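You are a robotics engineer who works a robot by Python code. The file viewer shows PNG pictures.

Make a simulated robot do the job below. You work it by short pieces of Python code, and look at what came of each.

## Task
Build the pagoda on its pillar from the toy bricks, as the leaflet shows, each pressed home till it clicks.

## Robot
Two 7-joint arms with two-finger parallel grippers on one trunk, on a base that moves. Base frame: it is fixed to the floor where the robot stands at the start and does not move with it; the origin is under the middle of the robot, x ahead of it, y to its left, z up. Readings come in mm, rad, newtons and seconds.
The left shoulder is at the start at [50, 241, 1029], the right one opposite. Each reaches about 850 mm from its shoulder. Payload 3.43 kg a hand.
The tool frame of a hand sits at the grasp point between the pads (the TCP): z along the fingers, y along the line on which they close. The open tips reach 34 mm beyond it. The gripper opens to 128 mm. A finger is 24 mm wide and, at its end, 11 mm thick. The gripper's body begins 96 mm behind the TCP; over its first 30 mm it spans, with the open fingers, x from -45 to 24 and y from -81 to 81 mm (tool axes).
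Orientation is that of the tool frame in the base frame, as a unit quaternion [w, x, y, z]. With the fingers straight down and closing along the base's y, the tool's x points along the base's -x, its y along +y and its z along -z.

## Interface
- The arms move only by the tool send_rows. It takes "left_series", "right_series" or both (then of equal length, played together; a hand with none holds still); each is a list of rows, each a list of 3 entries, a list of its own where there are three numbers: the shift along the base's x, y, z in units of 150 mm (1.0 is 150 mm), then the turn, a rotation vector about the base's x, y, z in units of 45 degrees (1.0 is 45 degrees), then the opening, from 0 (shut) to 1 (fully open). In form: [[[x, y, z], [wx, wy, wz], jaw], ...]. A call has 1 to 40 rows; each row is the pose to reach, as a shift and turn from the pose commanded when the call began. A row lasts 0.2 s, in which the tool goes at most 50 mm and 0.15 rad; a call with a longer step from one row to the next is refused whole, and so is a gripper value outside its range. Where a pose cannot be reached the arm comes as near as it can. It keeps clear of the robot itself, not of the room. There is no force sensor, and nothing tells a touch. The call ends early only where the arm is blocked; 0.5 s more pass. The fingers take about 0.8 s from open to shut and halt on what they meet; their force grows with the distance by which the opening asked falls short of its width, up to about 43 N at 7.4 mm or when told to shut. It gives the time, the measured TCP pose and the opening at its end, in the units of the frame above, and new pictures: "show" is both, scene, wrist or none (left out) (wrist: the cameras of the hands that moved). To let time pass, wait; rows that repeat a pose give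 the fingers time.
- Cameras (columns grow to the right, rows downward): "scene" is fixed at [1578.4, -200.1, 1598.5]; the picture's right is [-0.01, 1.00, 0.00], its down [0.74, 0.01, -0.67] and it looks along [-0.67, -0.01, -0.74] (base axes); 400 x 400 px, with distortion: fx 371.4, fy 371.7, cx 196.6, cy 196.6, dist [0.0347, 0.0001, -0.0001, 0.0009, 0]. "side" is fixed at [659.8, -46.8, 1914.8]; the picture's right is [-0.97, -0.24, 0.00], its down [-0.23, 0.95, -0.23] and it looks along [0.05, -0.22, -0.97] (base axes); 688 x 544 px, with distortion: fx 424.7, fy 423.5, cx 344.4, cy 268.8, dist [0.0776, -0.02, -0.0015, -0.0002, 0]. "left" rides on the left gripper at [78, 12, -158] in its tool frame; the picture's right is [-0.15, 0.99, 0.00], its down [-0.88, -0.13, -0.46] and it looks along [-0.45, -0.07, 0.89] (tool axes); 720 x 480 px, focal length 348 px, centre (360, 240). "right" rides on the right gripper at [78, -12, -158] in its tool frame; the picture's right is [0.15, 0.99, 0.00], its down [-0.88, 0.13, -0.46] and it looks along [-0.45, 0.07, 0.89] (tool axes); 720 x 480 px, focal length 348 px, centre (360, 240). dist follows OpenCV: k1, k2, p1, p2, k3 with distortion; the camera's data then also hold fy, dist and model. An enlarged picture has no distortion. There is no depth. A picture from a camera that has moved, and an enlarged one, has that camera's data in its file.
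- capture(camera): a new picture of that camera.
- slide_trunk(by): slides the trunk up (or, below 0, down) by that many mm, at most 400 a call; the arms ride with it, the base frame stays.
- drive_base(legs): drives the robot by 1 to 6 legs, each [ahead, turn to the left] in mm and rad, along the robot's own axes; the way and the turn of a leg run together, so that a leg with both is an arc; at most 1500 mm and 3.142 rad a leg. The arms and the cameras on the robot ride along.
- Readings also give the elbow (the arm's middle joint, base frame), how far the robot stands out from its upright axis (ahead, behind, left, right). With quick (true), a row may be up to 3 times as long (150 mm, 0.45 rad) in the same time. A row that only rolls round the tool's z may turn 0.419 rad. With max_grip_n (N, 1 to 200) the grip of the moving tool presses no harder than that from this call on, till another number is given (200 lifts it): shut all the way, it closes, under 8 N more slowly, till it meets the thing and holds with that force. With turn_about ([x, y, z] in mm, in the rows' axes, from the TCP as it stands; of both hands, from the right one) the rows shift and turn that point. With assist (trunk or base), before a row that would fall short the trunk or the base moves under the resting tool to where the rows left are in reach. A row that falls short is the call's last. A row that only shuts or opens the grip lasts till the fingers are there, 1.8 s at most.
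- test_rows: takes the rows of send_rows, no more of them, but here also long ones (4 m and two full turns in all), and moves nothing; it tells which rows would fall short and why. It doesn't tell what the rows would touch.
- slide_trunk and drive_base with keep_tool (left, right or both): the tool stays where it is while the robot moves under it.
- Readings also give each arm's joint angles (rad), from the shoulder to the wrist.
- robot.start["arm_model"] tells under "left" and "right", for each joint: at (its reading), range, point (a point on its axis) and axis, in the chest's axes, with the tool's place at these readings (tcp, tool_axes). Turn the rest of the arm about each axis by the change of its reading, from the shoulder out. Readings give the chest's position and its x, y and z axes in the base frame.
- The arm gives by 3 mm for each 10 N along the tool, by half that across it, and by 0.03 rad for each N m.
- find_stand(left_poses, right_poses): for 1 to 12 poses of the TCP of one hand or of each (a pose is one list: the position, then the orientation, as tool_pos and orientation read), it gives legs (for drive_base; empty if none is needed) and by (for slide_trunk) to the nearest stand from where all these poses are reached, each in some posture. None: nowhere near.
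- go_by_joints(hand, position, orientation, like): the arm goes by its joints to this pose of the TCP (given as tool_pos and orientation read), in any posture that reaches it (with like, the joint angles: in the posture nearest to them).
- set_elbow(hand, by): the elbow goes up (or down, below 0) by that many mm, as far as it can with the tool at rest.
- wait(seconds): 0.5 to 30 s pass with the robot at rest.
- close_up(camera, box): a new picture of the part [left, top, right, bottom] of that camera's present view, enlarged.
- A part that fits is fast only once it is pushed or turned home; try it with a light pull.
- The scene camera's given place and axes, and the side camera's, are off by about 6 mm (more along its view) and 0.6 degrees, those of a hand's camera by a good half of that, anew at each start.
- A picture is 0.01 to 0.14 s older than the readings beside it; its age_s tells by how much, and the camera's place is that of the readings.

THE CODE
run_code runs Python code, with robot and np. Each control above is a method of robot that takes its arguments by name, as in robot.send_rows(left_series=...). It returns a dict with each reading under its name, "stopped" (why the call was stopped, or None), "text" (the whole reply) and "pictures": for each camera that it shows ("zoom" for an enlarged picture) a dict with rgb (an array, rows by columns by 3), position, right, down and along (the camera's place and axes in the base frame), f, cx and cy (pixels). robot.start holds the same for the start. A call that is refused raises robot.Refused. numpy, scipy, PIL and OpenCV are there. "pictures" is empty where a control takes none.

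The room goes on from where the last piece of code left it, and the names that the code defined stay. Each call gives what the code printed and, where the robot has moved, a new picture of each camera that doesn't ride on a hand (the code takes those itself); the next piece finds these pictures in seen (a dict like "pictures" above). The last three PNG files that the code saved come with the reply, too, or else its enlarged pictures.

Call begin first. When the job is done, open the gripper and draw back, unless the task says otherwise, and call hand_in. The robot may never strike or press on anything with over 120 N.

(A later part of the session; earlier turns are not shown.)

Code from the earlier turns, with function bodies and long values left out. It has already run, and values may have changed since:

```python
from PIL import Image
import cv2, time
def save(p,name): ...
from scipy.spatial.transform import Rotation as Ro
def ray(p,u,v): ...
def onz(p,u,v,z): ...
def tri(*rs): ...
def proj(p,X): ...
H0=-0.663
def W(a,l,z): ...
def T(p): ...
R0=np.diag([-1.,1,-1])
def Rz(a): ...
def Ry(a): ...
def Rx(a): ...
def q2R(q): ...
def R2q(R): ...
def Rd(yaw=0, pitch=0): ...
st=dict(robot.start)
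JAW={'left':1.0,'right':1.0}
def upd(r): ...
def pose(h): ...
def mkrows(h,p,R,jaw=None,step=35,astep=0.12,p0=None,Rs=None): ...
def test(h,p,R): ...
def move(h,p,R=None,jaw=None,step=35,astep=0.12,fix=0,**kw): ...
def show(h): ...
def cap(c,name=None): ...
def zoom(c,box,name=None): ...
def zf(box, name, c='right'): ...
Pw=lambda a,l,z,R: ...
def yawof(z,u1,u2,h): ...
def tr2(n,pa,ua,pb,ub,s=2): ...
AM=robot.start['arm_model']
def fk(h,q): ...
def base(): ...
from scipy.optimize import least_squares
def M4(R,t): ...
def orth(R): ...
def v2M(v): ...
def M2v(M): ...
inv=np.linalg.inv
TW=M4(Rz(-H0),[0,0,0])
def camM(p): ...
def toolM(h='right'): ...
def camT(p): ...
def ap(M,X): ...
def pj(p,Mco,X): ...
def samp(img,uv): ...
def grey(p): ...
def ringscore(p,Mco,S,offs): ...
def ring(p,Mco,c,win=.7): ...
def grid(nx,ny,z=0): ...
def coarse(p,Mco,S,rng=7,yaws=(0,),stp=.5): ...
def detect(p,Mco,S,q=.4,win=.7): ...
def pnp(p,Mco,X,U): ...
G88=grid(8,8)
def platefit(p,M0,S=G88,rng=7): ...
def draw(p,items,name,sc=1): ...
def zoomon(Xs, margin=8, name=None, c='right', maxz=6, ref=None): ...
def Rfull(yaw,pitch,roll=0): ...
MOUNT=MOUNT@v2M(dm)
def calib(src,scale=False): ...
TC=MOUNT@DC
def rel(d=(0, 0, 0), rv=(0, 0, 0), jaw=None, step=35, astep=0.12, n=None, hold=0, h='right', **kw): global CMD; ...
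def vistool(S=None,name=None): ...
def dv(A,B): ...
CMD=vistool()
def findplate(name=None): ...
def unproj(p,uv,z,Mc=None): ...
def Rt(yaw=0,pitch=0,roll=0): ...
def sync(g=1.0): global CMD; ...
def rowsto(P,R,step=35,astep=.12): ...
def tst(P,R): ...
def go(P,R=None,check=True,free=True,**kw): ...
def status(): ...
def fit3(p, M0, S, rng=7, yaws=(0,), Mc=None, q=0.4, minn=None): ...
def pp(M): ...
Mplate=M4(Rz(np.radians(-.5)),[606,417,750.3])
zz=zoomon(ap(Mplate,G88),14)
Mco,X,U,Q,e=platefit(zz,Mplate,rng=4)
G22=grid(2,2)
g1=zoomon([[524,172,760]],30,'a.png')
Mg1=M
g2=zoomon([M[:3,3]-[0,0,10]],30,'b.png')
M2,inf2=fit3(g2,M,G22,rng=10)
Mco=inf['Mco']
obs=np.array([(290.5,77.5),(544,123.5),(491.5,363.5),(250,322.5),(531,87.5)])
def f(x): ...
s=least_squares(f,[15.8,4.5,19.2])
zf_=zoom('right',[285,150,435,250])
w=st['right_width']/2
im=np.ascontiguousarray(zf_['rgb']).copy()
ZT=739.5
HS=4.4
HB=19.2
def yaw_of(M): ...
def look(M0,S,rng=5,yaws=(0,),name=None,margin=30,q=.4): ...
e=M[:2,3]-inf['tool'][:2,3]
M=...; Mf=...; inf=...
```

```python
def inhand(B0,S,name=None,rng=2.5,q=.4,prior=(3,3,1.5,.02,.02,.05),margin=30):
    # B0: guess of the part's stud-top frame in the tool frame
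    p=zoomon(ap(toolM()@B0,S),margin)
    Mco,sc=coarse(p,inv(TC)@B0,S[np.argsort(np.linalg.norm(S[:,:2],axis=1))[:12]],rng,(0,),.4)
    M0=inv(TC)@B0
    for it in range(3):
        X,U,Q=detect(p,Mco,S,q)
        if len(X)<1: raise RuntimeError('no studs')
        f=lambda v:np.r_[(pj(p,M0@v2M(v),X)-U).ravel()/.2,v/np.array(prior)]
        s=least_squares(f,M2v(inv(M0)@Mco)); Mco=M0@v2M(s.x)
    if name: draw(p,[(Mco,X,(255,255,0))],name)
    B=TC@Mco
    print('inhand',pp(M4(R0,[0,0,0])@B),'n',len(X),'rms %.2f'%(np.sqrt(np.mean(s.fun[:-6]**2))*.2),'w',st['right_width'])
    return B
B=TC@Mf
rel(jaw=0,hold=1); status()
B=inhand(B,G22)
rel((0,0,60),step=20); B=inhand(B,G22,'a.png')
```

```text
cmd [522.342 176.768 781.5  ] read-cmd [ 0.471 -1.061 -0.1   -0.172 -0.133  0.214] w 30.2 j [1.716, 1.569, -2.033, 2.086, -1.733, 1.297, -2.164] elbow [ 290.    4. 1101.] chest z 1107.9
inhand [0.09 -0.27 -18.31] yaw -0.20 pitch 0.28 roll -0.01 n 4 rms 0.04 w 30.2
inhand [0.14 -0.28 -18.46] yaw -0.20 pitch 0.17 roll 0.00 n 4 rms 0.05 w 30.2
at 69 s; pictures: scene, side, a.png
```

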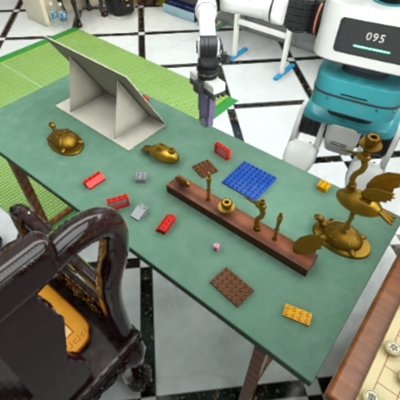

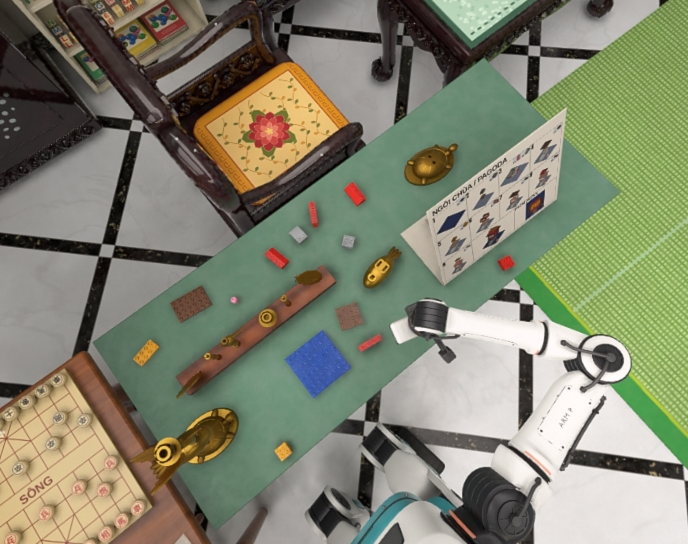

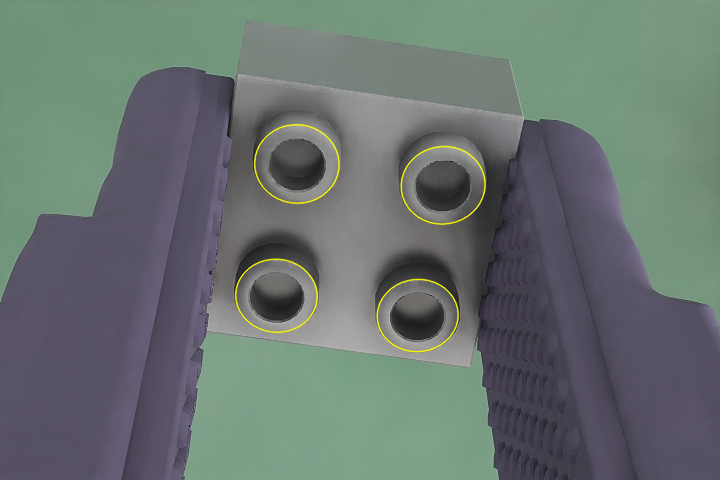

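```python
def isblue(p,uv):
    a=p['rgb']; H,Wd=a.shape[:2]; u=np.floor(uv[:,0]).astype(int);v=np.floor(uv[:,1]).astype(int)
    ok=(u>=0)&(u<Wd)&(v>=0)&(v<H); c=a[np.clip(v,0,H-1),np.clip(u,0,Wd-1)].astype(float)
    return ok&(c[:,2]>1.35*c[:,0])&(c[:,2]>1.2*c[:,1])&(c[:,1]>1.08*c[:,0])
def bluestuds(p,Mco):
    th=np.linspace(0,2*np.pi,8,endpoint=False); Uc=np.c_[np.cos(th),np.sin(th),0*th]
    return np.array([s for s in G88 if isblue(p,pj(p,Mco,s+3.8*Uc)).mean()>.8])
def plateview(name=None,rng=3):
    # pose of the plate in the tool frame; updates Mplate from the readings
    global Mplate
    p=zoomon(ap(Mplate,G88),14)
    Mco=inv(camT(p))@Mplate; S=bluestuds(p,Mco)
    Mco,sc=coarse(p,Mco,S[::max(1,len(S)//12)],rng)
    for it in range(2):
        X,U,Q=detect(p,Mco,bluestuds(p,Mco),.5); Mco,e=pnp(p,Mco,X,U)
    t=np.arange(-56,57,8.); out=np.vstack([np.c_[t,0*t+s*70,0*t-HS] for s in(-1,1)]+[np.c_[0*t+s*70,t,0*t-HS] for s in(-1,1)])
    nb=isblue(p,pj(p,Mco,out)).sum()
    if name: draw(p,[(Mco,X,(255,255,0))],name)
    if nb>2 or len(X)<8 or e>.25: 
        draw(p,[(Mco,X,(255,255,0))],'err.png'); raise RuntimeError('plate fit doubtful: outside blue %d, n %d, rms %.2f'%(nb,len(X),e))
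    Mw=camT(p)@Mco
    Mplate=M4(Rz(np.radians(yaw_of(Mw))),np.r_[.5*Mplate[:2,3]+.5*Mw[:2,3],750.3])
    plateview.n=(len(X),round(e,2)); plateview.p=p; plateview.Mco=Mco
    return TC@Mco
def tr(x=0,y=0,z=0,yaw=0): return M4(Rz(np.radians(yaw)),[x,y,z])
def offs(Pt,B,tgt):
    # part's pose against its seat, in plate axes: xyz mm, rotation deg
    return dv(inv(Pt)@B,tgt)
def servo(B,tgt,h,off=(0,0),tol=.25,n=6,name=None):
    want=tr(off[0],off[1],h)@tgt
    for i in range(n+1):
        Pt=plateview(name); o=offs(Pt,B,want)
        print('  off',o,plateview.n)
        if i==n or (np.abs(o[:2]).max()<tol and abs(o[2])<.6 and np.abs(o[3:]).max()<.15): break
        cur=inv(Pt); des=want@inv(B); Rp=Mplate[:3,:3]
        rel(Rp@(des[:3,3]-cur[:3,3]),Rp@Ro.from_matrix(des[:3,:3]@cur[:3,:3].T).as_rotvec(),step=10)
    return Pt
tgt=tr(0,0,HB)
D_=Mplate@tr(0,0,30)@tgt@inv(B)
go([*D_[:2,3],850],D_[:3,:3]); go(D_[:3,3],step=20)
Pt=servo(B,tgt,30,n=1,tol=.6)
B=inhand(B,G22)
Pt=servo(B,tgt,8,name='a.png'); status()
```

```text
off [ 0.009 -0.597 -0.086  0.106  0.35  -0.049] (40, np.float64(0.08))
  off [ 0.027 -0.518 -0.13  -0.249  0.048 -0.096] (41, np.float64(0.09))
inhand [0.24 -0.25 -18.54] yaw -0.15 pitch 0.03 roll -0.15 n 4 rms 0.04 w 30.2
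  off [ 0.113 -0.469 21.814 -0.391 -0.128 -0.037] (40, np.float64(0.08))
  off [-0.67   0.672 -0.054  0.185 -0.193  0.051] (39, np.float64(0.09))
  off [ 0.038 -0.074 -0.061  0.257 -0.137  0.055] (39, np.float64(0.08))
  off [ 0.157  0.2    0.931 -0.353 -0.092  0.063] (39, np.float64(0.09))
  off [ 0.351 -0.15  -0.157 -0.099  0.269  0.022] (39, np.float64(0.1))
  off [ 0.272 -0.047 -0.13  -0.035  0.27   0.022] (39, np.float64(0.09))
  off [-0.055 -0.16  -0.234  0.285 -0.151  0.035] (39, np.float64(0.09))
cmd [605.468 417.581 795.725] read-cmd [ 0.667 -0.063 -0.025  0.08   0.207  0.128] w 30.2 j [1.669, 0.742, -1.95, 1.812, -1.576, 1.241, -1.911] elbow [ 491.  156. 1128.] chest z 1111.2
at 76 s; pictures: scene, side, a.png
```

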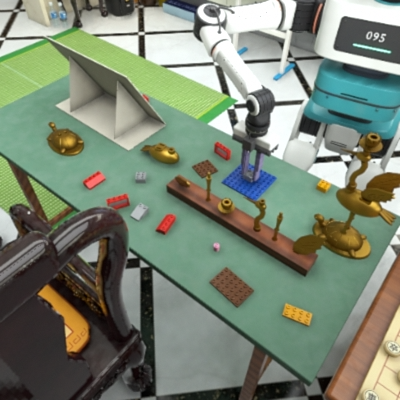

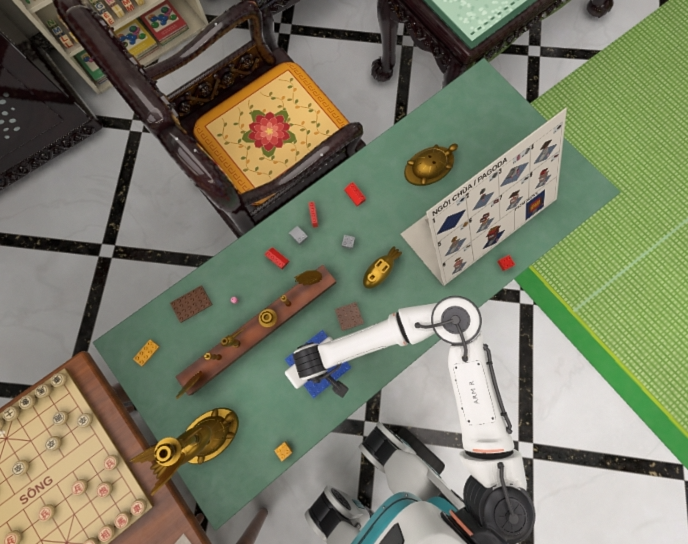

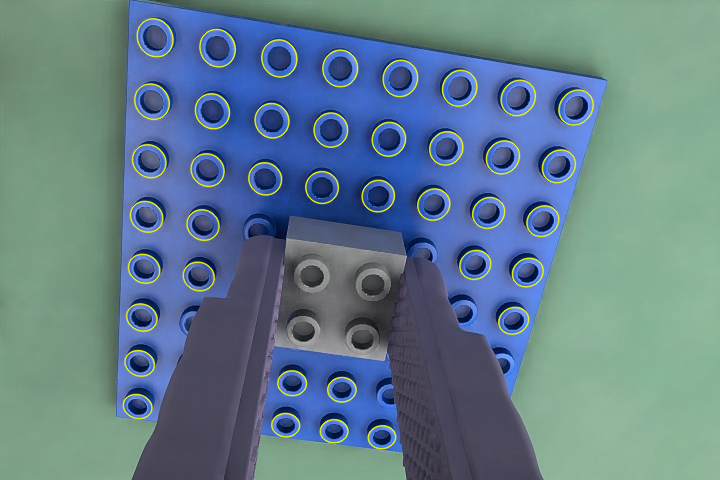

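```python
def descend(B,tgt,steps,S=None,h0=None):
    Pt=plateview(); o=offs(Pt,B,tgt); zc=o[2] if h0 is None else h0
    for d in steps:
        r=rel((0,0,-d),step=4); zc-=d
        Pt=plateview(); o=offs(Pt,B,tgt)
        print('cmd h %.1f'%zc,'tool-based off',o,'F~%.0f'%((o[2]-zc)/.3),'plate',Mplate[:2,3].round(1),plateview.n)
        if r.get('stopped'): break
    return zc,Pt
zc,Pt=descend(B,tgt,[2,2,2,2,2])
B2=inhand(B,G22,'a.png'); print(offs(Pt,B2,tgt))
```

```text
cmd h 5.8 tool-based off [-0.192 -0.295  6.422  0.292 -0.12   0.012] F~2 plate [605.8 417.3] (39, np.float64(0.08))
cmd h 3.8 tool-based off [-0.298 -0.281  4.095  0.256 -0.074  0.022] F~1 plate [605.5 417.7] (39, np.float64(0.08))
cmd h 1.8 tool-based off [ 0.21  -0.173  3.133  0.284 -0.163 -0.018] F~5 plate [605.4 417.4] (39, np.float64(0.09))
cmd h -0.2 tool-based off [ 0.211 -0.144  2.941  0.24  -0.161 -0.042] F~11 plate [605.4 417.2] (39, np.float64(0.1))
cmd h -2.2 tool-based off [ 0.21  -0.133  2.769  0.209 -0.176 -0.041] F~17 plate [605.4 417.1] (39, np.float64(0.1))
inhand [0.17 -0.26 -18.41] yaw -0.12 pitch 0.18 roll -0.10 n 4 rms 0.04 w 30.2
[ 0.143 -0.148  2.902  0.262 -0.026 -0.014]
at 78 s; pictures: scene, side, a.png
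```

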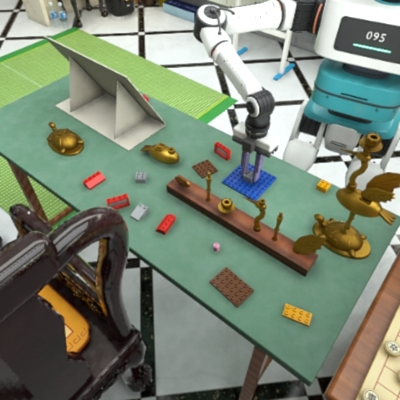

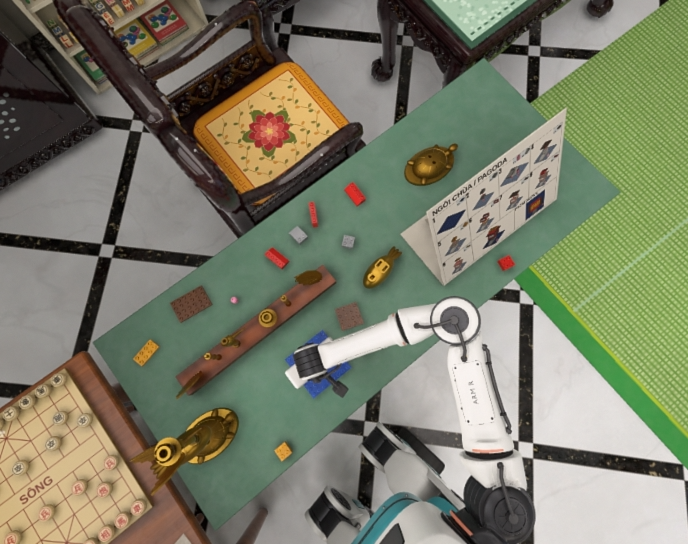

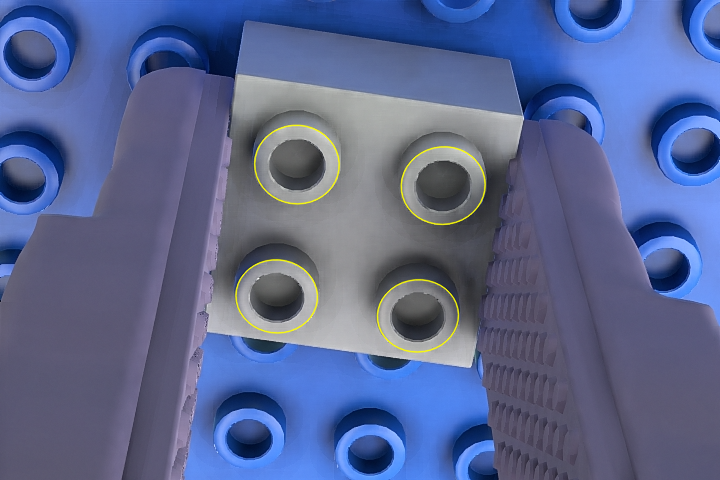

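```python
def press(B,tgt,zc,Fmax=50,d=2,done=.7):
    while True:
        r=rel((0,0,-d),step=4); zc-=d
        Pt=plateview(); o=offs(Pt,B,tgt); F=(o[2]-zc)/.3
        print('cmd h %.1f'%zc,'tool-based off',o,'F~%.0f'%F,plateview.n)
        if r.get('stopped') or F>Fmax or o[2]<done: break
    return zc,Pt
zc,Pt=press(B,tgt,zc,45)
B2=inhand(B,G22,'a.png'); print(offs(Pt,B2,tgt))
```

```text
cmd h -4.2 tool-based off [ 0.23  -0.102  1.054  0.193 -0.162 -0.042] F~18 (39, np.float64(0.09))
cmd h -6.2 tool-based off [ 0.222 -0.087 -0.163  0.172 -0.148 -0.047] F~20 (39, np.float64(0.08))
inhand [0.15 -0.27 -18.35] yaw -0.10 pitch 0.21 roll -0.09 n 4 rms 0.04 w 30.2
[ 0.134 -0.112  0.034  0.23   0.036 -0.001]
at 79 s; pictures: scene, side, a.png
```

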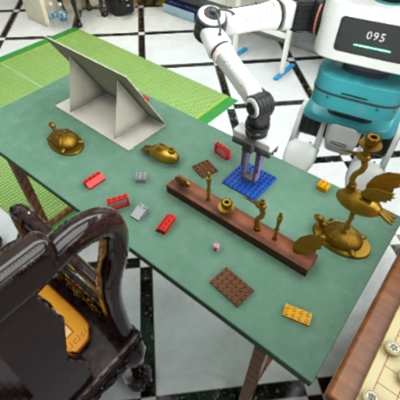

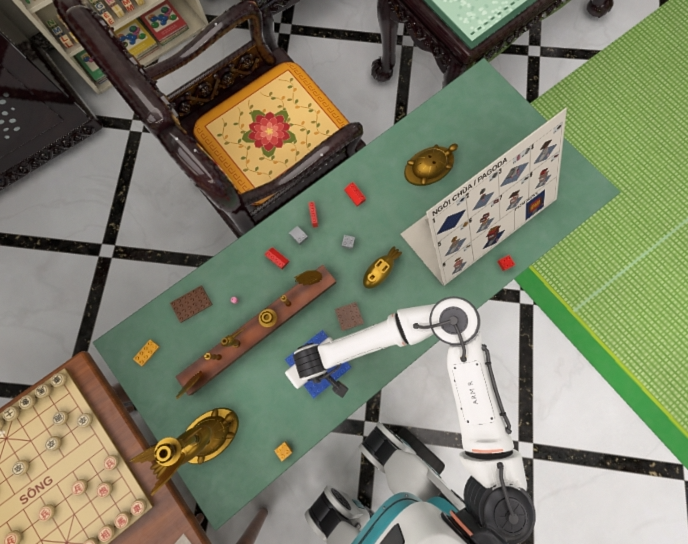

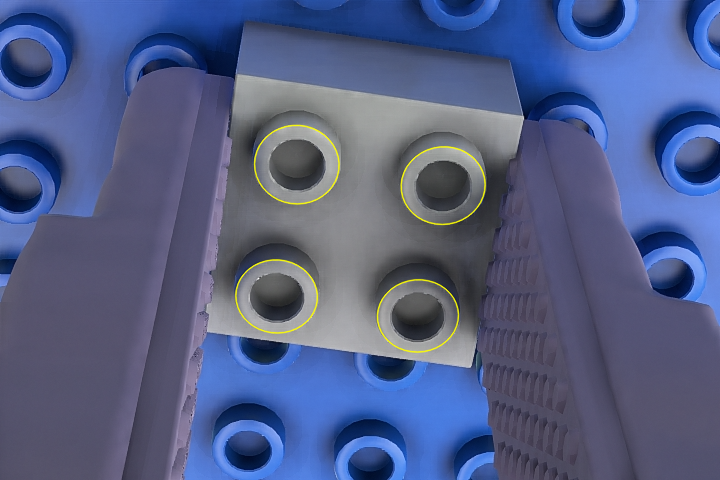

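```python
zc,Pt=descend(B2,tgt,[3],h0=zc)
rel((0,0,-zc),step=4); zc=0
Pt=plateview(); print('unloaded',offs(Pt,B2,tgt), T(pose('right')[0]))
rel((0,0,3),step=4); Pt=plateview(); print('pulled 3mm',offs(Pt,B2,tgt), T(pose('right')[0]),pp(camT(plateview.p)@plateview.Mco))
rel((0,0,-3),step=4); Pt=plateview(); print('back',offs(Pt,B2,tgt), T(pose('right')[0]),pp(camT(plateview.p)@plateview.Mco))
```

```text
cmd h -9.2 tool-based off [ 0.148 -0.075 -0.027  0.129  0.02  -0.008] F~31 plate [605.1 417.5] (39, np.float64(0.08))
unloaded [ 0.177 -0.068 -0.046  0.094  0.091 -0.01 ] [604.443 417.085 789.4  ]
pulled 3mm [ 0.174 -0.066 -0.071  0.091  0.12  -0.014] [604.504 417.006 791.9  ] [605.87 417.69 752.98] yaw -0.50 pitch -0.17 roll 0.22
back [ 0.17  -0.067 -0.023  0.105  0.11  -0.015] [605.354 417.542 788.3  ] [605.90 416.47 750.75] yaw -0.51 pitch -0.17 roll 0.23
at 82 s; pictures: scene, side, 208_zoom.png, 210_zoom.png, 212_zoom.png
```

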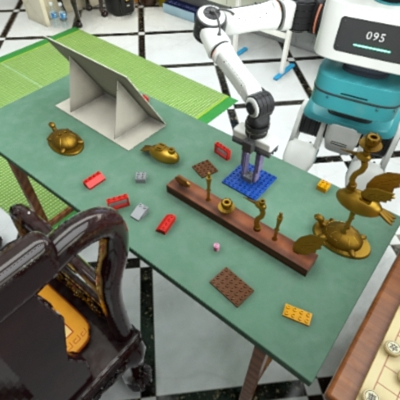

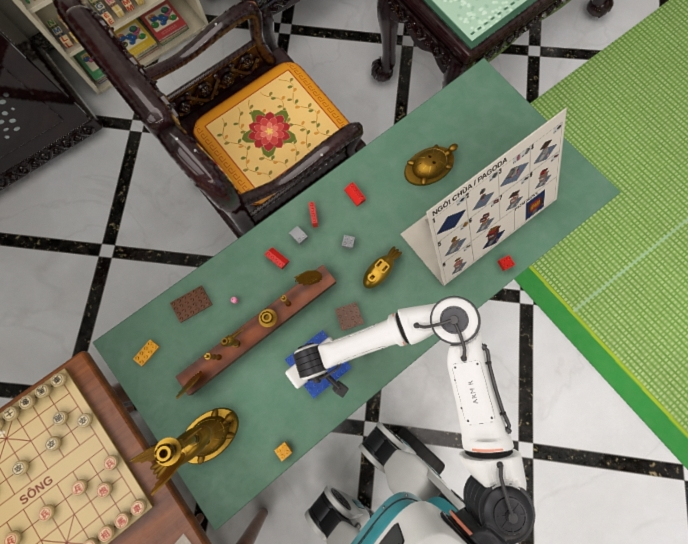

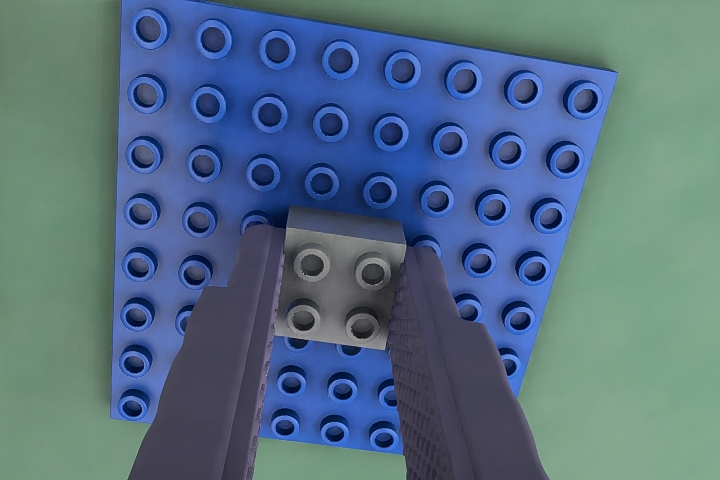

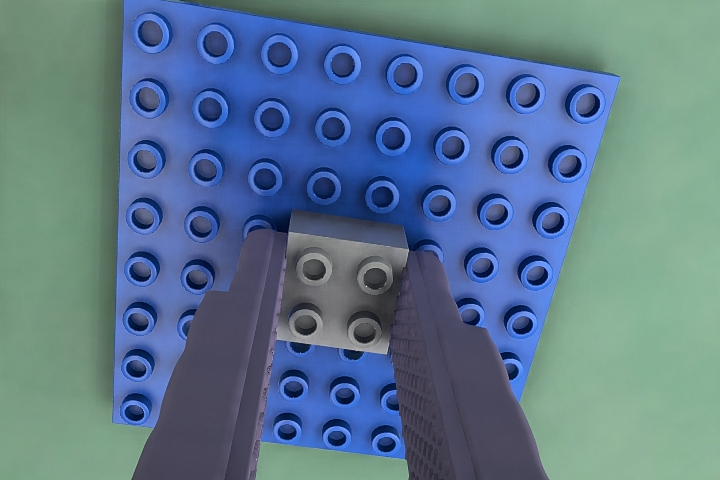

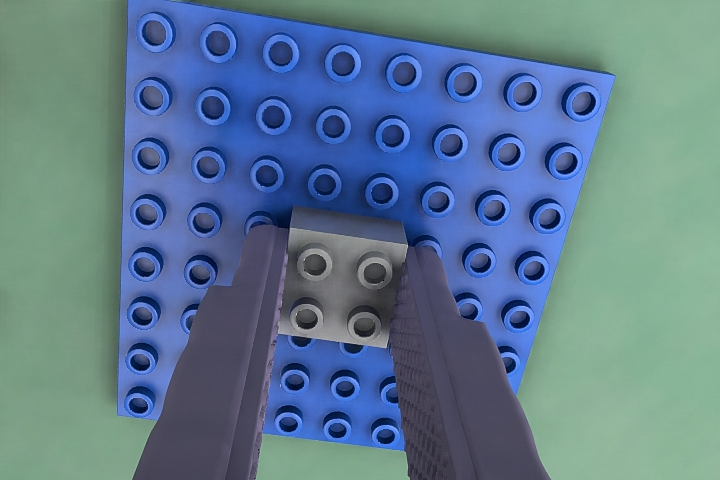

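```python
def release(w,up=60):
    rel(jaw=w/128,hold=3); rel((0,0,up),step=20)
def rob(x,y,z):
    a,l,h=base(); c,s=np.cos(np.radians(h)),np.sin(np.radians(h)); return [a+c*x-s*y,l+s*x+c*y,z]
def tuck(z=1020,yaw=None):
    if CMD[2,3]<z-30: go([*CMD[:2,3],min(z,980)])
    go(rob(340,-190,z),Rt(base()[2] if yaw is None else yaw))
def drive(legs):
    r=upd(robot.drive_base(legs=[[float(d),float(np.radians(t))] for d,t in legs])); sync(); print('base',np.round(base(),1)); return r
release(48)
Pt=plateview('a.png'); p=plateview.p
Mb,inf=fit3(p,Mplate@tgt,G22,3,Mc=Mplate@inv(plateview.Mco)); print('grey1 vs seat',dv(inv(Mplate)@Mb,tgt),inf['rms'])
tuck(); status()
drive([(-100,0)])
a,l,h=base(); drive([(0,90-h)]); a,l,h=base()
s=(235-a)/np.cos(np.radians(35)); l1=400-s*np.sin(np.radians(35))
drive([(l1-l,0),(0,35-h)])
status()
```

```text
grey1 vs seat [ 0.135 -0.039  0.     0.    -0.     0.02 ] 0.03
cmd [ 499.085  406.069 1019.955] read-cmd [-0.408 -2.049 -0.255 -0.139 -0.168 -0.039] w 48.2 j [2.133, 0.885, -1.677, 2.133, -1.098, 1.663, -1.89] elbow [ 436.  113. 1218.] chest z 1107.7
base [ 29.8 518.2   9.6]
base [ 31.7 523.2  90.1]
base [ 32.4 253.1  35.6]
cmd [ 420.774  297.761 1020.4  ] read-cmd [0. 0. 0. 0. 0. 0.] w 48.2 j [2.129, 0.883, -1.676, 2.128, -1.098, 1.667, -1.892] elbow [ 492.   10. 1220.] chest z 1109.1
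at 96 s; pictures: scene, side, a.png
```

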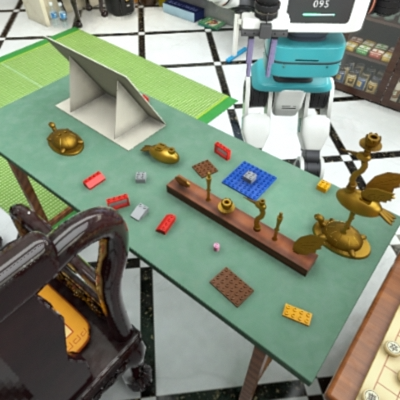

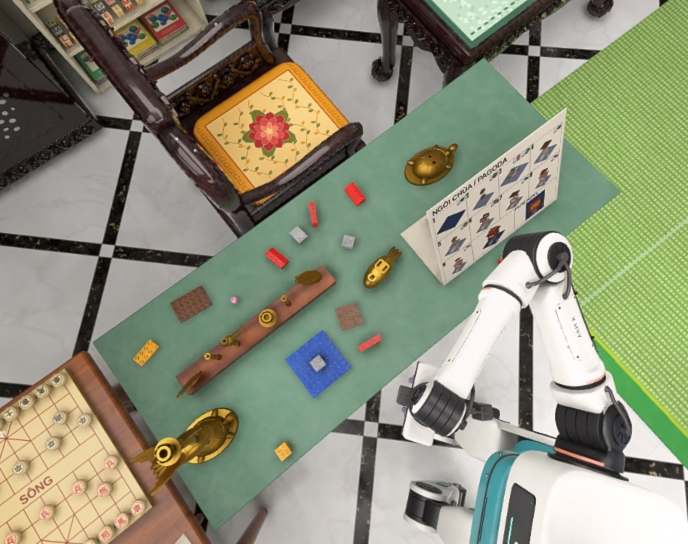

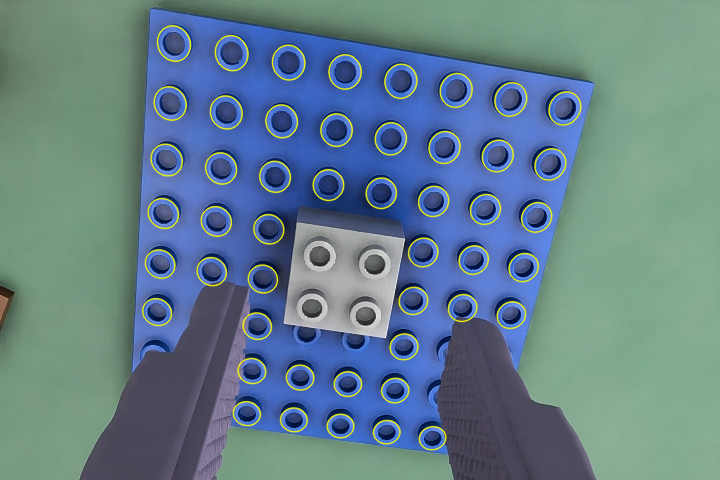

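```python
drive([(235,0)]); status()
zoom('side',[270,380,478,544],'a.png')
print(tst([822,137,1000],Rt(40)))
```

```text
base [224.5 391.4  35.3]
cmd [ 613.863  434.592 1019.8  ] read-cmd [ 0.  0.  0. -0. -0.  0.] w 48.2 j [2.129, 0.883, -1.676, 2.128, -1.098, 1.667, -1.892] elbow [ 680.  145. 1217.] chest z 1108.6
right hand would fall short: row 10, 11 (row 10: joint 6, 7 at its end (1 is at the shoulder); short by 4.0 mm and 0.0 rad; another posture of the arm reaches the last pose; with assist the robot looks for a place from which the rows are in reach)
at 98 s; pictures: scene, side, a.png
```

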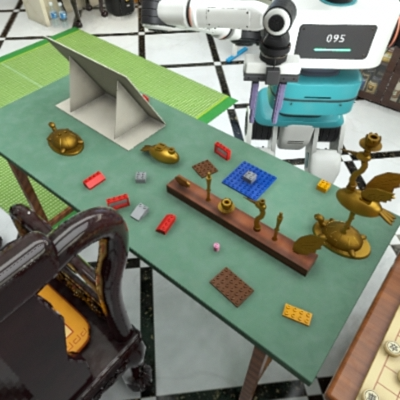

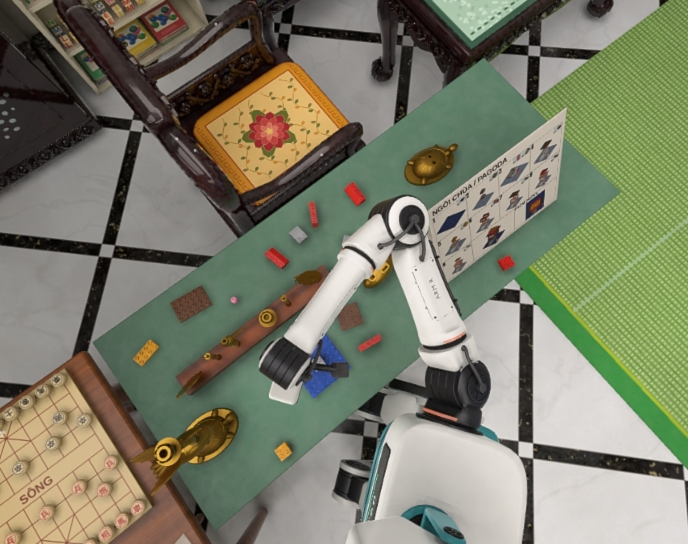

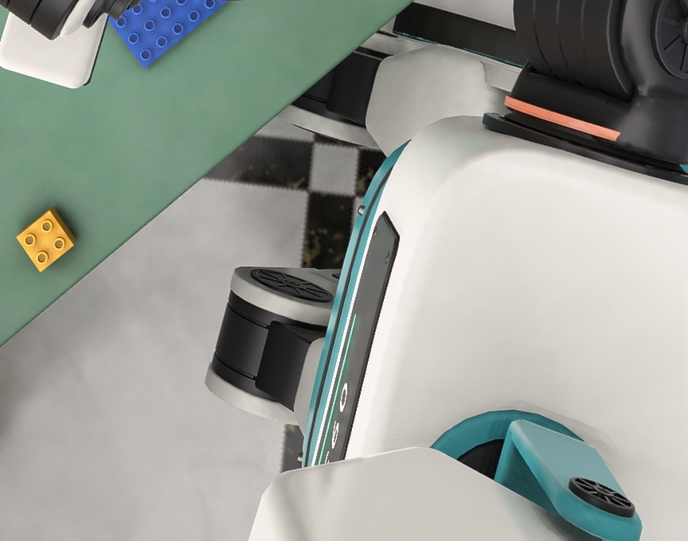

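```python
def seg(a,b,n): return np.linspace(a,b,n)
OBS={'leaflet':np.array([np.array([551,14,745.])+u*np.array([150,0,265.])+v*np.array([-10,-412,0]) for u in np.linspace(0,1,21) for v in np.linspace(0,1,29)]),
 'crane':np.vstack([seg([635,655,1029],[635,711,1035],7),[[635+30*np.cos(t),711+30*np.sin(t),z] for t in np.linspace(0,6.28,10) for z in(1060,1095)],seg([635,700,900],[635,700,1060],12),seg([635,672,900],[635,672,930],3),seg([655,740,930],[675,805,1005],8),seg([615,740,930],[595,805,1005],8),seg([635,655,745],[635,655,800],5),seg([660,700,915],[660,800,915],8),seg([610,700,915],[610,800,915],8)]),
 'rack':np.vstack([seg([774,606,780],[774,606,890],9),seg([774,551,780],[774,551,900],9),seg([774,495,874],[774,565,885],8),seg([774,383,780],[774,383,893],9),[[774+25*np.cos(t),448+25*np.sin(t),815] for t in np.linspace(0,6.28,10)],seg([770,665,820],[743,725,850],6),seg([770,670,850],[743,725,850],6),seg([765,270,830],[804,333,848],6),seg([770,290,848],[804,333,848],5),seg([748,240,779],[748,720,779],40),seg([803,240,779],[803,720,779],40)])}
def segd(P,a,b):
    d=b-a; t=np.clip((P-a)@d/(d@d),0,1); return np.linalg.norm(P-(a+t[:,None]*d),axis=1).min()
def boxd(P,lo,hi): return np.linalg.norm(np.maximum(0,np.maximum(np.array(lo)-P,P-np.array(hi))),axis=1).min()
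def handclear(Mt,w=None):
    w=(st['right_width'] if w is None else w)/2; out={}
    for k,P in OBS.items():
        Q=ap(inv(Mt),P)
        out[k]=round(float(min(boxd(Q,[-12,-w-16,-96],[12,w+16,34]),boxd(Q,[-45,-81,-170],[26,81,-96]),boxd(Q,[30,-40,-215],[105,15,-140]),segd(Q,np.array([0,0,-170.]),np.array([0,0,-236.]))-55)))
    return out
def armclear():
    p,R,pts=fk('right',st['right_joint angles']); C=np.array(st['chest axes']).T; c0=np.array(st['chest position'])
    sh,el,wr=[T(C@pts[i]+c0) for i in(1,3,5)]
    return {k:round(float(min(segd(P,sh,el)-60,segd(P,el,wr)-55,np.linalg.norm(P-el,axis=1).min()-70))) for k,P in OBS.items()}
def clr(): print('arm',armclear(),'hand',handclear(CMD),'elbow',T(st['right_elbow']).round())
def elbow(by):
    r=upd(robot.set_elbow(hand='right',by=by)); e=dv(toolM(),CMD)
    if np.abs(e[:3]).max()>2.5: print('elbow shifted tool',e); sync()
def gosafe(P,R=None,seglen=70,minc=25,**kw):
    R=CMD[:3,:3] if R is None else R
    t=tst(P,R)
    if 'every row is in reach' not in t: raise RuntimeError(t)
    P0=CMD[:3,3].copy();R0_=CMD[:3,:3].copy(); rv=Ro.from_matrix(R@R0_.T).as_rotvec(); P=np.array(P,float)
    n=int(max(1,np.ceil(np.linalg.norm(P-P0)/seglen),np.ceil(np.linalg.norm(rv)/.6)))
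    for s in np.linspace(0,1,4*n+1):
        c=handclear(M4(Ro.from_rotvec(rv*s).as_matrix()@R0_,P0+(P-P0)*s))
        if min(c.values())<kw.get('minh',12): raise RuntimeError('hand path too near %s at %.2f'%(c,s))
    kw.pop('minh',None)
    for i in range(1,n+1):
        go(P0+(P-P0)*i/n,Ro.from_rotvec(rv*i/n).as_matrix()@R0_,check=False,**kw)
        c=armclear()
        if min(c.values())<minc+35 and i<n:
            elbow(60); c=armclear()
            if min(c.values())<minc: raise RuntimeError('arm too near %s'%c)
clr()
gosafe([700,300,980],Rt(0)); clr()
elbow(80); clr(); status()
gosafe([822,137,940],Rt(-49)); clr(); status()
cap('right','a.png')
```

```text
arm {'leaflet': 177, 'crane': 240, 'rack': 322} hand {'leaflet': 361, 'crane': 158, 'rack': 159} elbow [ 680.  145. 1217.]
arm {'leaflet': 77, 'crane': 351, 'rack': 287} hand {'leaflet': 215, 'crane': 281, 'rack': 92} elbow [ 634.   15. 1143.]
arm {'leaflet': 126, 'crane': 351, 'rack': 288} hand {'leaflet': 215, 'crane': 281, 'rack': 92} elbow [ 617.   11. 1184.]
cmd [699.834 299.908 979.91 ] read-cmd [-0.623 -0.278 -0.11   0.098  0.015 -0.251] w 48.2 j [2.763, 1.309, -2.489, 2.157, -1.222, 1.646, -1.787] elbow [ 617.   11. 1184.] chest z 1107.7
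arm {'leaflet': 61, 'crane': 435, 'rack': 308} hand {'leaflet': 95, 'crane': 451, 'rack': 147} elbow [ 584.  -25. 1090.]
cmd [821.957 136.938 940.09 ] read-cmd [-0.244 -0.351  0.51  -0.019 -0.194 -0.011] w 48.2 j [2.552, 1.681, -2.26, 1.709, -1.625, 1.866, -1.611] elbow [ 584.  -25. 1090.] chest z 1113.1
at 106 s; pictures: scene, side, a.png
```

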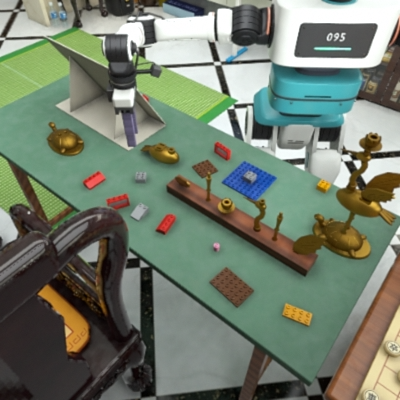

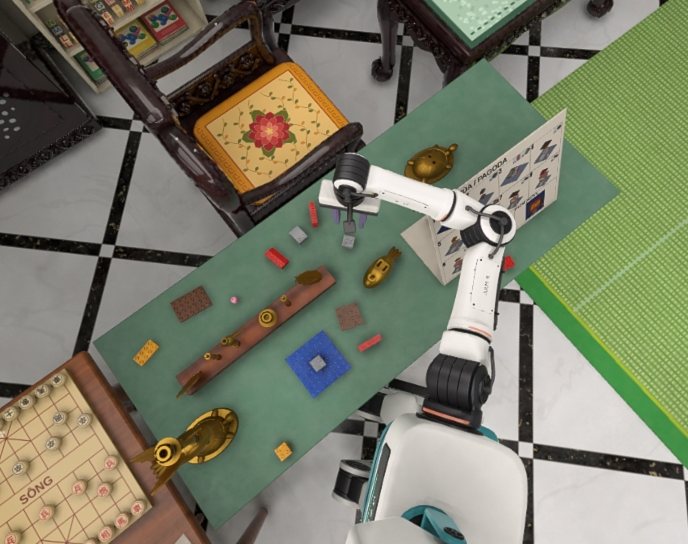

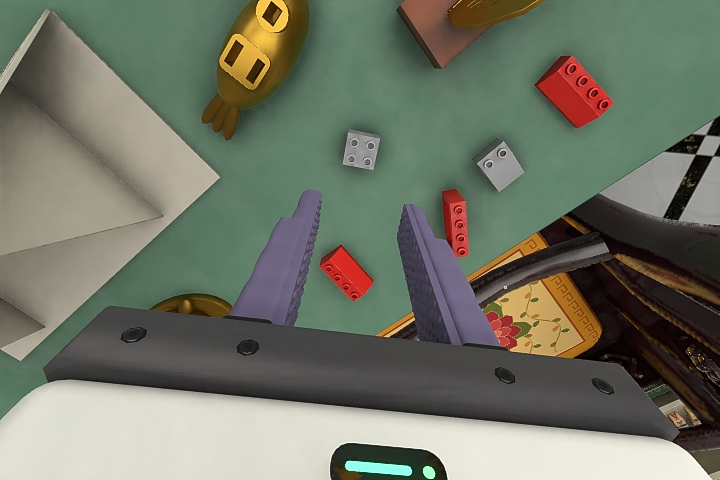

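```python
RNG=np.array(AM['right']['range'])
def chestM(dz=0,stand=None):
    if stand is None: return TW@M4(orth(np.array(st['chest axes']).T),np.array(st['chest position'])+[0,0,dz])
    return tr(stand[0],stand[1],stand[3],stand[2])
def ikset(Mt,Ch,n=14,seed=0):
    loc=inv(Ch)@Mt; rs=np.random.RandomState(seed); out=[]
    for k in range(n):
        q0=np.clip(np.array(st['right_joint angles'])+rs.randn(7)*np.array([.6,.4,.7,.2,.7,.3,.5]),RNG[:,0]+.06,RNG[:,1]-.06)
        def f(q):
            p,R,_=fk('right',q); return np.r_[p-loc[:3,3],200*Ro.from_matrix(R@loc[:3,:3].T).as_rotvec()]
        s=least_squares(f,q0,bounds=(RNG[:,0]+.05,RNG[:,1]-.05),max_nfev=60)
        if s.cost<.5:
            pts=fk('right',s.x)[2]; sh,el,wr=[ap(Ch,pts[i])[0] for i in(1,3,5)]
            c={k:round(float(min(segd(P,sh,el)-60,segd(P,el,wr)-55,np.linalg.norm(P-el,axis=1).min()-70))) for k,P in OBS.items()}
            out.append((el[2],s.x,el,c))
    return sorted(out,key=lambda t:-t[0])
for o in ikset(M4(Rt(-49),[822,137,781]),chestM()): print(o[1].round(2),o[2].round(),o[3])
print()
for o in ikset(M4(Rt(-49),[822,137,781]),chestM(100),8): print(o[1].round(2),o[2].round(),o[3])
p=cap('right')
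for n_,uv,h in [('grey2',(361,149),23),('gslope',(496,159),23),('rslope2',(588,86),23),('rslope1',(340,280),23),('win2',(461,231),42)]: print(n_,unproj(p,uv,ZT+h))
```

```text
[ 1.48  1.62 -1.79  1.67 -1.6   1.26 -1.61] [ 587.  -26. 1109.] {'leaflet': 11, 'crane': 435, 'rack': 179}
[ 1.52  1.63 -1.82  1.68 -1.6   1.26 -1.61] [ 587.  -26. 1108.] {'leaflet': 11, 'crane': 435, 'rack': 179}
[ 1.54  1.63 -1.84  1.68 -1.6   1.26 -1.61] [ 586.  -27. 1108.] {'leaflet': 11, 'crane': 435, 'rack': 179}
[ 1.57  1.63 -1.87  1.68 -1.6   1.27 -1.61] [ 587.  -26. 1107.] {'leaflet': 11, 'crane': 435, 'rack': 179}
[ 1.69  1.63 -1.99  1.68 -1.61  1.28 -1.61] [ 586.  -27. 1105.] {'leaflet': 10, 'crane': 435, 'rack': 179}
[ 1.81  1.63 -2.1   1.68 -1.62  1.28 -1.61] [ 586.  -27. 1103.] {'leaflet': 9, 'crane': 435, 'rack': 179}
[ 2.26  1.67 -2.51  1.68 -1.66  1.33 -1.61] [ 582.  -29. 1089.] {'leaflet': 3, 'crane': 435, 'rack': 179}

[ 1.81  1.43 -2.52  1.52 -1.48  0.86 -1.62] [ 629.   11. 1211.] {'leaflet': 65, 'crane': 461, 'rack': 179}
[ 1.81  1.43 -2.52  1.52 -1.48  0.86 -1.62] [ 629.   11. 1211.] {'leaflet': 65, 'crane': 461, 'rack': 179}
[ 1.8   1.43 -2.51  1.52 -1.48  0.86 -1.62] [ 629.   11. 1210.] {'leaflet': 65, 'crane': 461, 'rack': 179}
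[ 1.17  1.48 -1.79  1.52 -1.58  0.95 -1.61] [ 618.    0. 1191.] {'leaflet': 54, 'crane': 461, 'rack': 179}
[ 1.12  1.48 -1.73  1.52 -1.58  0.96 -1.62] [ 617.    0. 1189.] {'leaflet': 53, 'crane': 461, 'rack': 179}
grey2 [[815.6   142.245 762.5  ]]
gslope [[909.11 237.66 762.5 ]]
rslope2 [[904.889 334.828 762.5  ]]
rslope1 [[915.518  25.998 762.5  ]]
win2 [[942.53  169.513 781.5  ]]
at 106 s; pictures: none, as the robot has not moved
```

```python
upd(robot.slide_trunk(by=100)); sync(); clr()
gosafe([817,141,930],Rt(-49)); clr(); elbow(60); clr(); status()
gosafe([817,141,850],Rt(-49)); clr(); status()
M,inf=look(tr(816,142,ZT+HB+HS,-49),G22,rng=7,yaws=(-4,0,4),name='a.png'); print(pp(M),inf['n'],inf['rms'])
```

```text
arm {'leaflet': 142, 'crane': 460, 'rack': 395} hand {'leaflet': 133, 'crane': 471, 'rack': 209} elbow [ 585.  -26. 1190.]
arm {'leaflet': 119, 'crane': 462, 'rack': 300} hand {'leaflet': 91, 'crane': 445, 'rack': 137} elbow [ 574.  -37. 1193.]
arm {'leaflet': 145, 'crane': 463, 'rack': 300} hand {'leaflet': 91, 'crane': 445, 'rack': 137} elbow [ 583.  -26. 1251.]
cmd [816.896 140.694 930.27 ] read-cmd [-1.486 -0.909  0.63  -0.088  0.106  0.056] w 48.2 j [0.524, 1.712, -0.801, 1.742, -1.492, 1.285, -1.595] elbow [ 583.  -26. 1251.] chest z 1217.8
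arm {'leaflet': 90, 'crane': 463, 'rack': 230} hand {'leaflet': 90, 'crane': 443, 'rack': 82} elbow [ 596.  -20. 1213.]
cmd [816.843 140.957 850.21 ] read-cmd [-0.891 -0.241  1.19   0.009  0.097  0.056] w 48.2 j [0.44, 1.593, -0.883, 1.665, -1.592, 1.129, -1.583] elbow [ 596.  -20. 1213.] chest z 1217.8
[817.59 141.66 763.10] yaw -51.14 pitch 0.00 roll 0.00 4 0.07
at 114 s; pictures: scene, side, a.png
```

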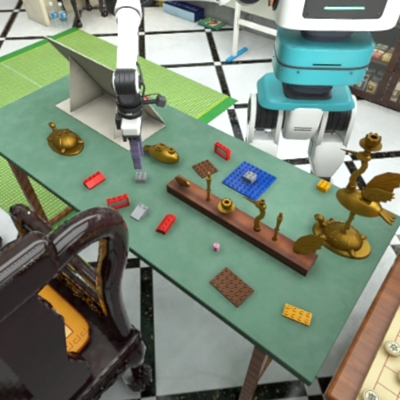

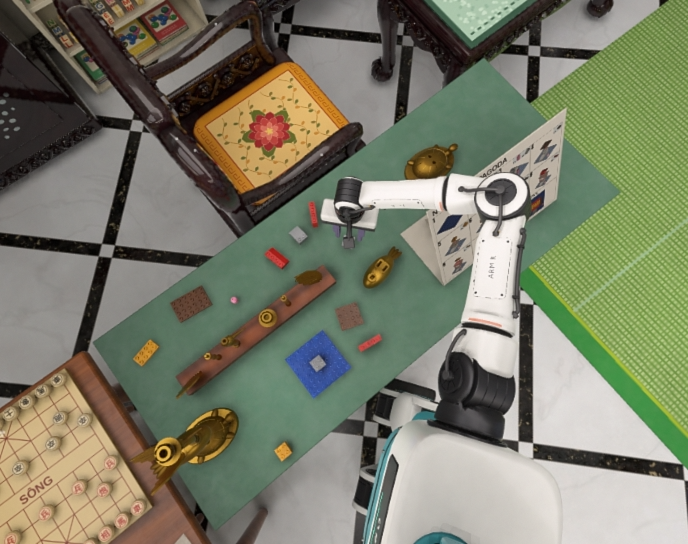

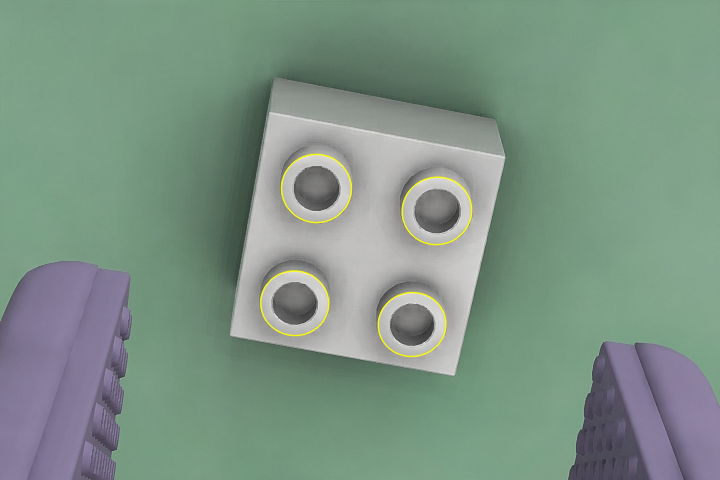

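```python
def Gr(x=0,y=0,zt=0,yaw=0):
    # tool pose in the part's stud-top frame; zt = fingertip height relative to the stud tops
    return M4(Rt(yaw),[x,y,zt+34])
def approach(M,S,G,w,up=(26,0),name=None,q=.4):
    if abs(JAW['right']*128-w)>1: rel(jaw=w/128,hold=3)
    Dd=M@G; gosafe(Dd[:3,3]+[0,0,up[0]],Dd[:3,:3],step=20)
    for k,u in enumerate(list(up[1:])+[None]):
        M,inf=look(M,S,rng=4,name=name,q=q); Tt=inf['tool']; Dd=M@G
        e=dv(Dd,Tt); print('to grasp',e,'n',inf['n'],inf['rms'],armclear())
        if np.linalg.norm(e[:2])>5: raise RuntimeError('part is not where expected')
        if u is None:
            if np.abs(e[:2]).max()>1.2: rel((e[0],e[1],0)); M,inf=look(M,S,rng=4,name=name,q=q); Tt=inf['tool']; print('to grasp',dv(M@G,Tt))
            break
        rel((e[0],e[1],Dd[2,3]+u-.5*(CMD[2,3]+Tt[2,3])),(0,0,np.radians(e[5])),step=10)
    return M,inv(Tt)@M
def grip(B,S,name=None,up=60,**kw):
    rel(jaw=0,hold=1,**kw); B=inhand(B,S)
    rel((0,0,up),step=20); return inhand(B,S,name)
M,B=approach(M,G22,Gr(zt=-(HB+HS)+8),50)
B=grip(B,G22,'a.png'); clr()
```

```text
to grasp [  0.869   0.091 -25.191   0.087  -0.306   0.099] n 4 0.27 {'leaflet': 62, 'crane': 463, 'rack': 195}
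to grasp [ 0.824  0.108 -1.646  0.052 -0.219  0.022] n 4 0.24 {'leaflet': 46, 'crane': 463, 'rack': 177}
inhand [0.33 -0.29 -19.48] yaw 0.02 pitch -0.50 roll -0.08 n 4 rms 0.04 w 30.4
inhand [0.33 -0.30 -19.51] yaw -0.07 pitch -0.65 roll -0.22 n 4 rms 0.01 w 30.4
arm {'leaflet': 84, 'crane': 463, 'rack': 223} hand {'leaflet': 91, 'crane': 442, 'rack': 82} elbow [ 599.  -16. 1209.]
at 120 s; pictures: scene, side, a.png
```

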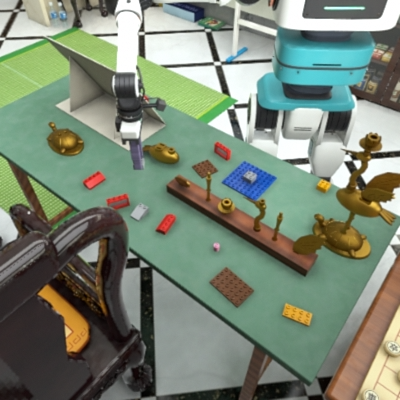

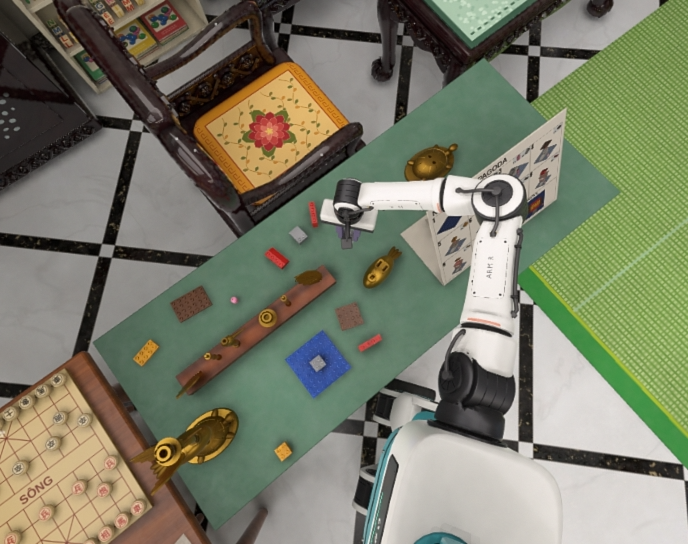

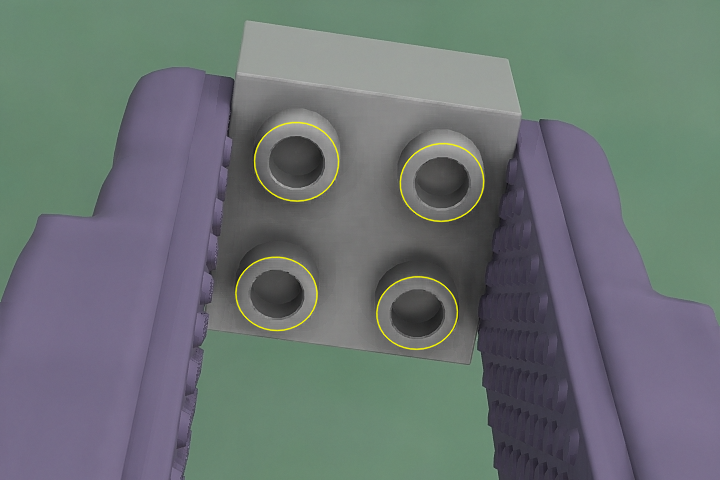

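```python
def servo(B,tgt,h,off=(0,0),tol=.3,n=6,name=None,atol=.4):
    want=tr(off[0],off[1],h)@tgt
    for i in range(n+1):
        Pt=plateview(name); o=offs(Pt,B,want)
        print('  off',o,plateview.n)
        if i==n or (np.abs(o[:2]).max()<tol and abs(o[2])<1 and np.abs(o[3:5]).max()<atol and abs(o[5])<.25): break
        Rp=Mplate[:3,:3]
        rv=-np.radians(o[3:])*np.where(np.abs(o[3:])>[atol*.7,atol*.7,.1],.7,0)
        lever=(inv(Pt)[:3,3]-(inv(Pt)@B)[:3,3])
        d=-o[:3]*np.where(np.abs(o[:3])>1.5,1,.8)+np.cross(rv,lever)
        rel(Rp@d,Rp@rv,step=10)
    return Pt
def carry(B,tgt,h=35,zvia=None,off=(0,0)):
    D_=Mplate@tr(off[0],off[1],h)@tgt@inv(B)
    z=zvia or max(CMD[2,3],D_[2,3]+30)
    if z>CMD[2,3]+1: gosafe([*CMD[:2,3],z])
    gosafe([*D_[:2,3],z],D_[:3,:3]); gosafe(D_[:3,3],step=20); clr()
tgt=tr(0,0,2*HB)
gosafe([817,141,950]); gosafe([680,280,950],Rt(-15)); status()
carry(B,tgt,35,920); status()
Pt=servo(B,tgt,35,n=1,tol=.8)
B=inhand(B,G22)
Pt=servo(B,tgt,8,name='a.png')
```

```text
cmd [679.795 279.83  950.225] read-cmd [-1.163 -0.965  1.275  0.039 -0.191 -0.209] w 30.4 j [0.524, 1.527, -0.632, 2.316, -1.676, 1.517, -1.485] elbow [ 608.  -10. 1206.] chest z 1217.8
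arm {'leaflet': 77, 'crane': 189, 'rack': 189} hand {'leaflet': 321, 'crane': 159, 'rack': 130} elbow [ 678.  123. 1102.]
cmd [605.936 416.883 843.169] read-cmd [ 1.375 -0.223 -0.269 -0.185  0.062 -0.017] w 30.4 j [0.946, 0.944, -1.381, 2.204, -2.039, 1.52, -1.278] elbow [ 678.  123. 1102.] chest z 1215.2
  off [ 0.353 -0.963 -0.698 -0.254  0.158 -0.08 ] (42, np.float64(0.08))
  off [-0.206 -0.208  0.285 -0.214  0.206 -0.067] (41, np.float64(0.06))
inhand [0.40 -0.27 -19.72] yaw 0.07 pitch -0.53 roll 0.09 n 4 rms 0.07 w 30.4
  off [-0.133 -0.171 27.067  0.096  0.33   0.076] (41, np.float64(0.06))
  off [0.623 0.113 0.436 0.424 0.043 0.092] (39, np.float64(0.07))
  off [-0.159 -0.298  0.398  0.033 -0.28   0.062] (39, np.float64(0.06))
at 133 s; pictures: scene, side, a.png
```

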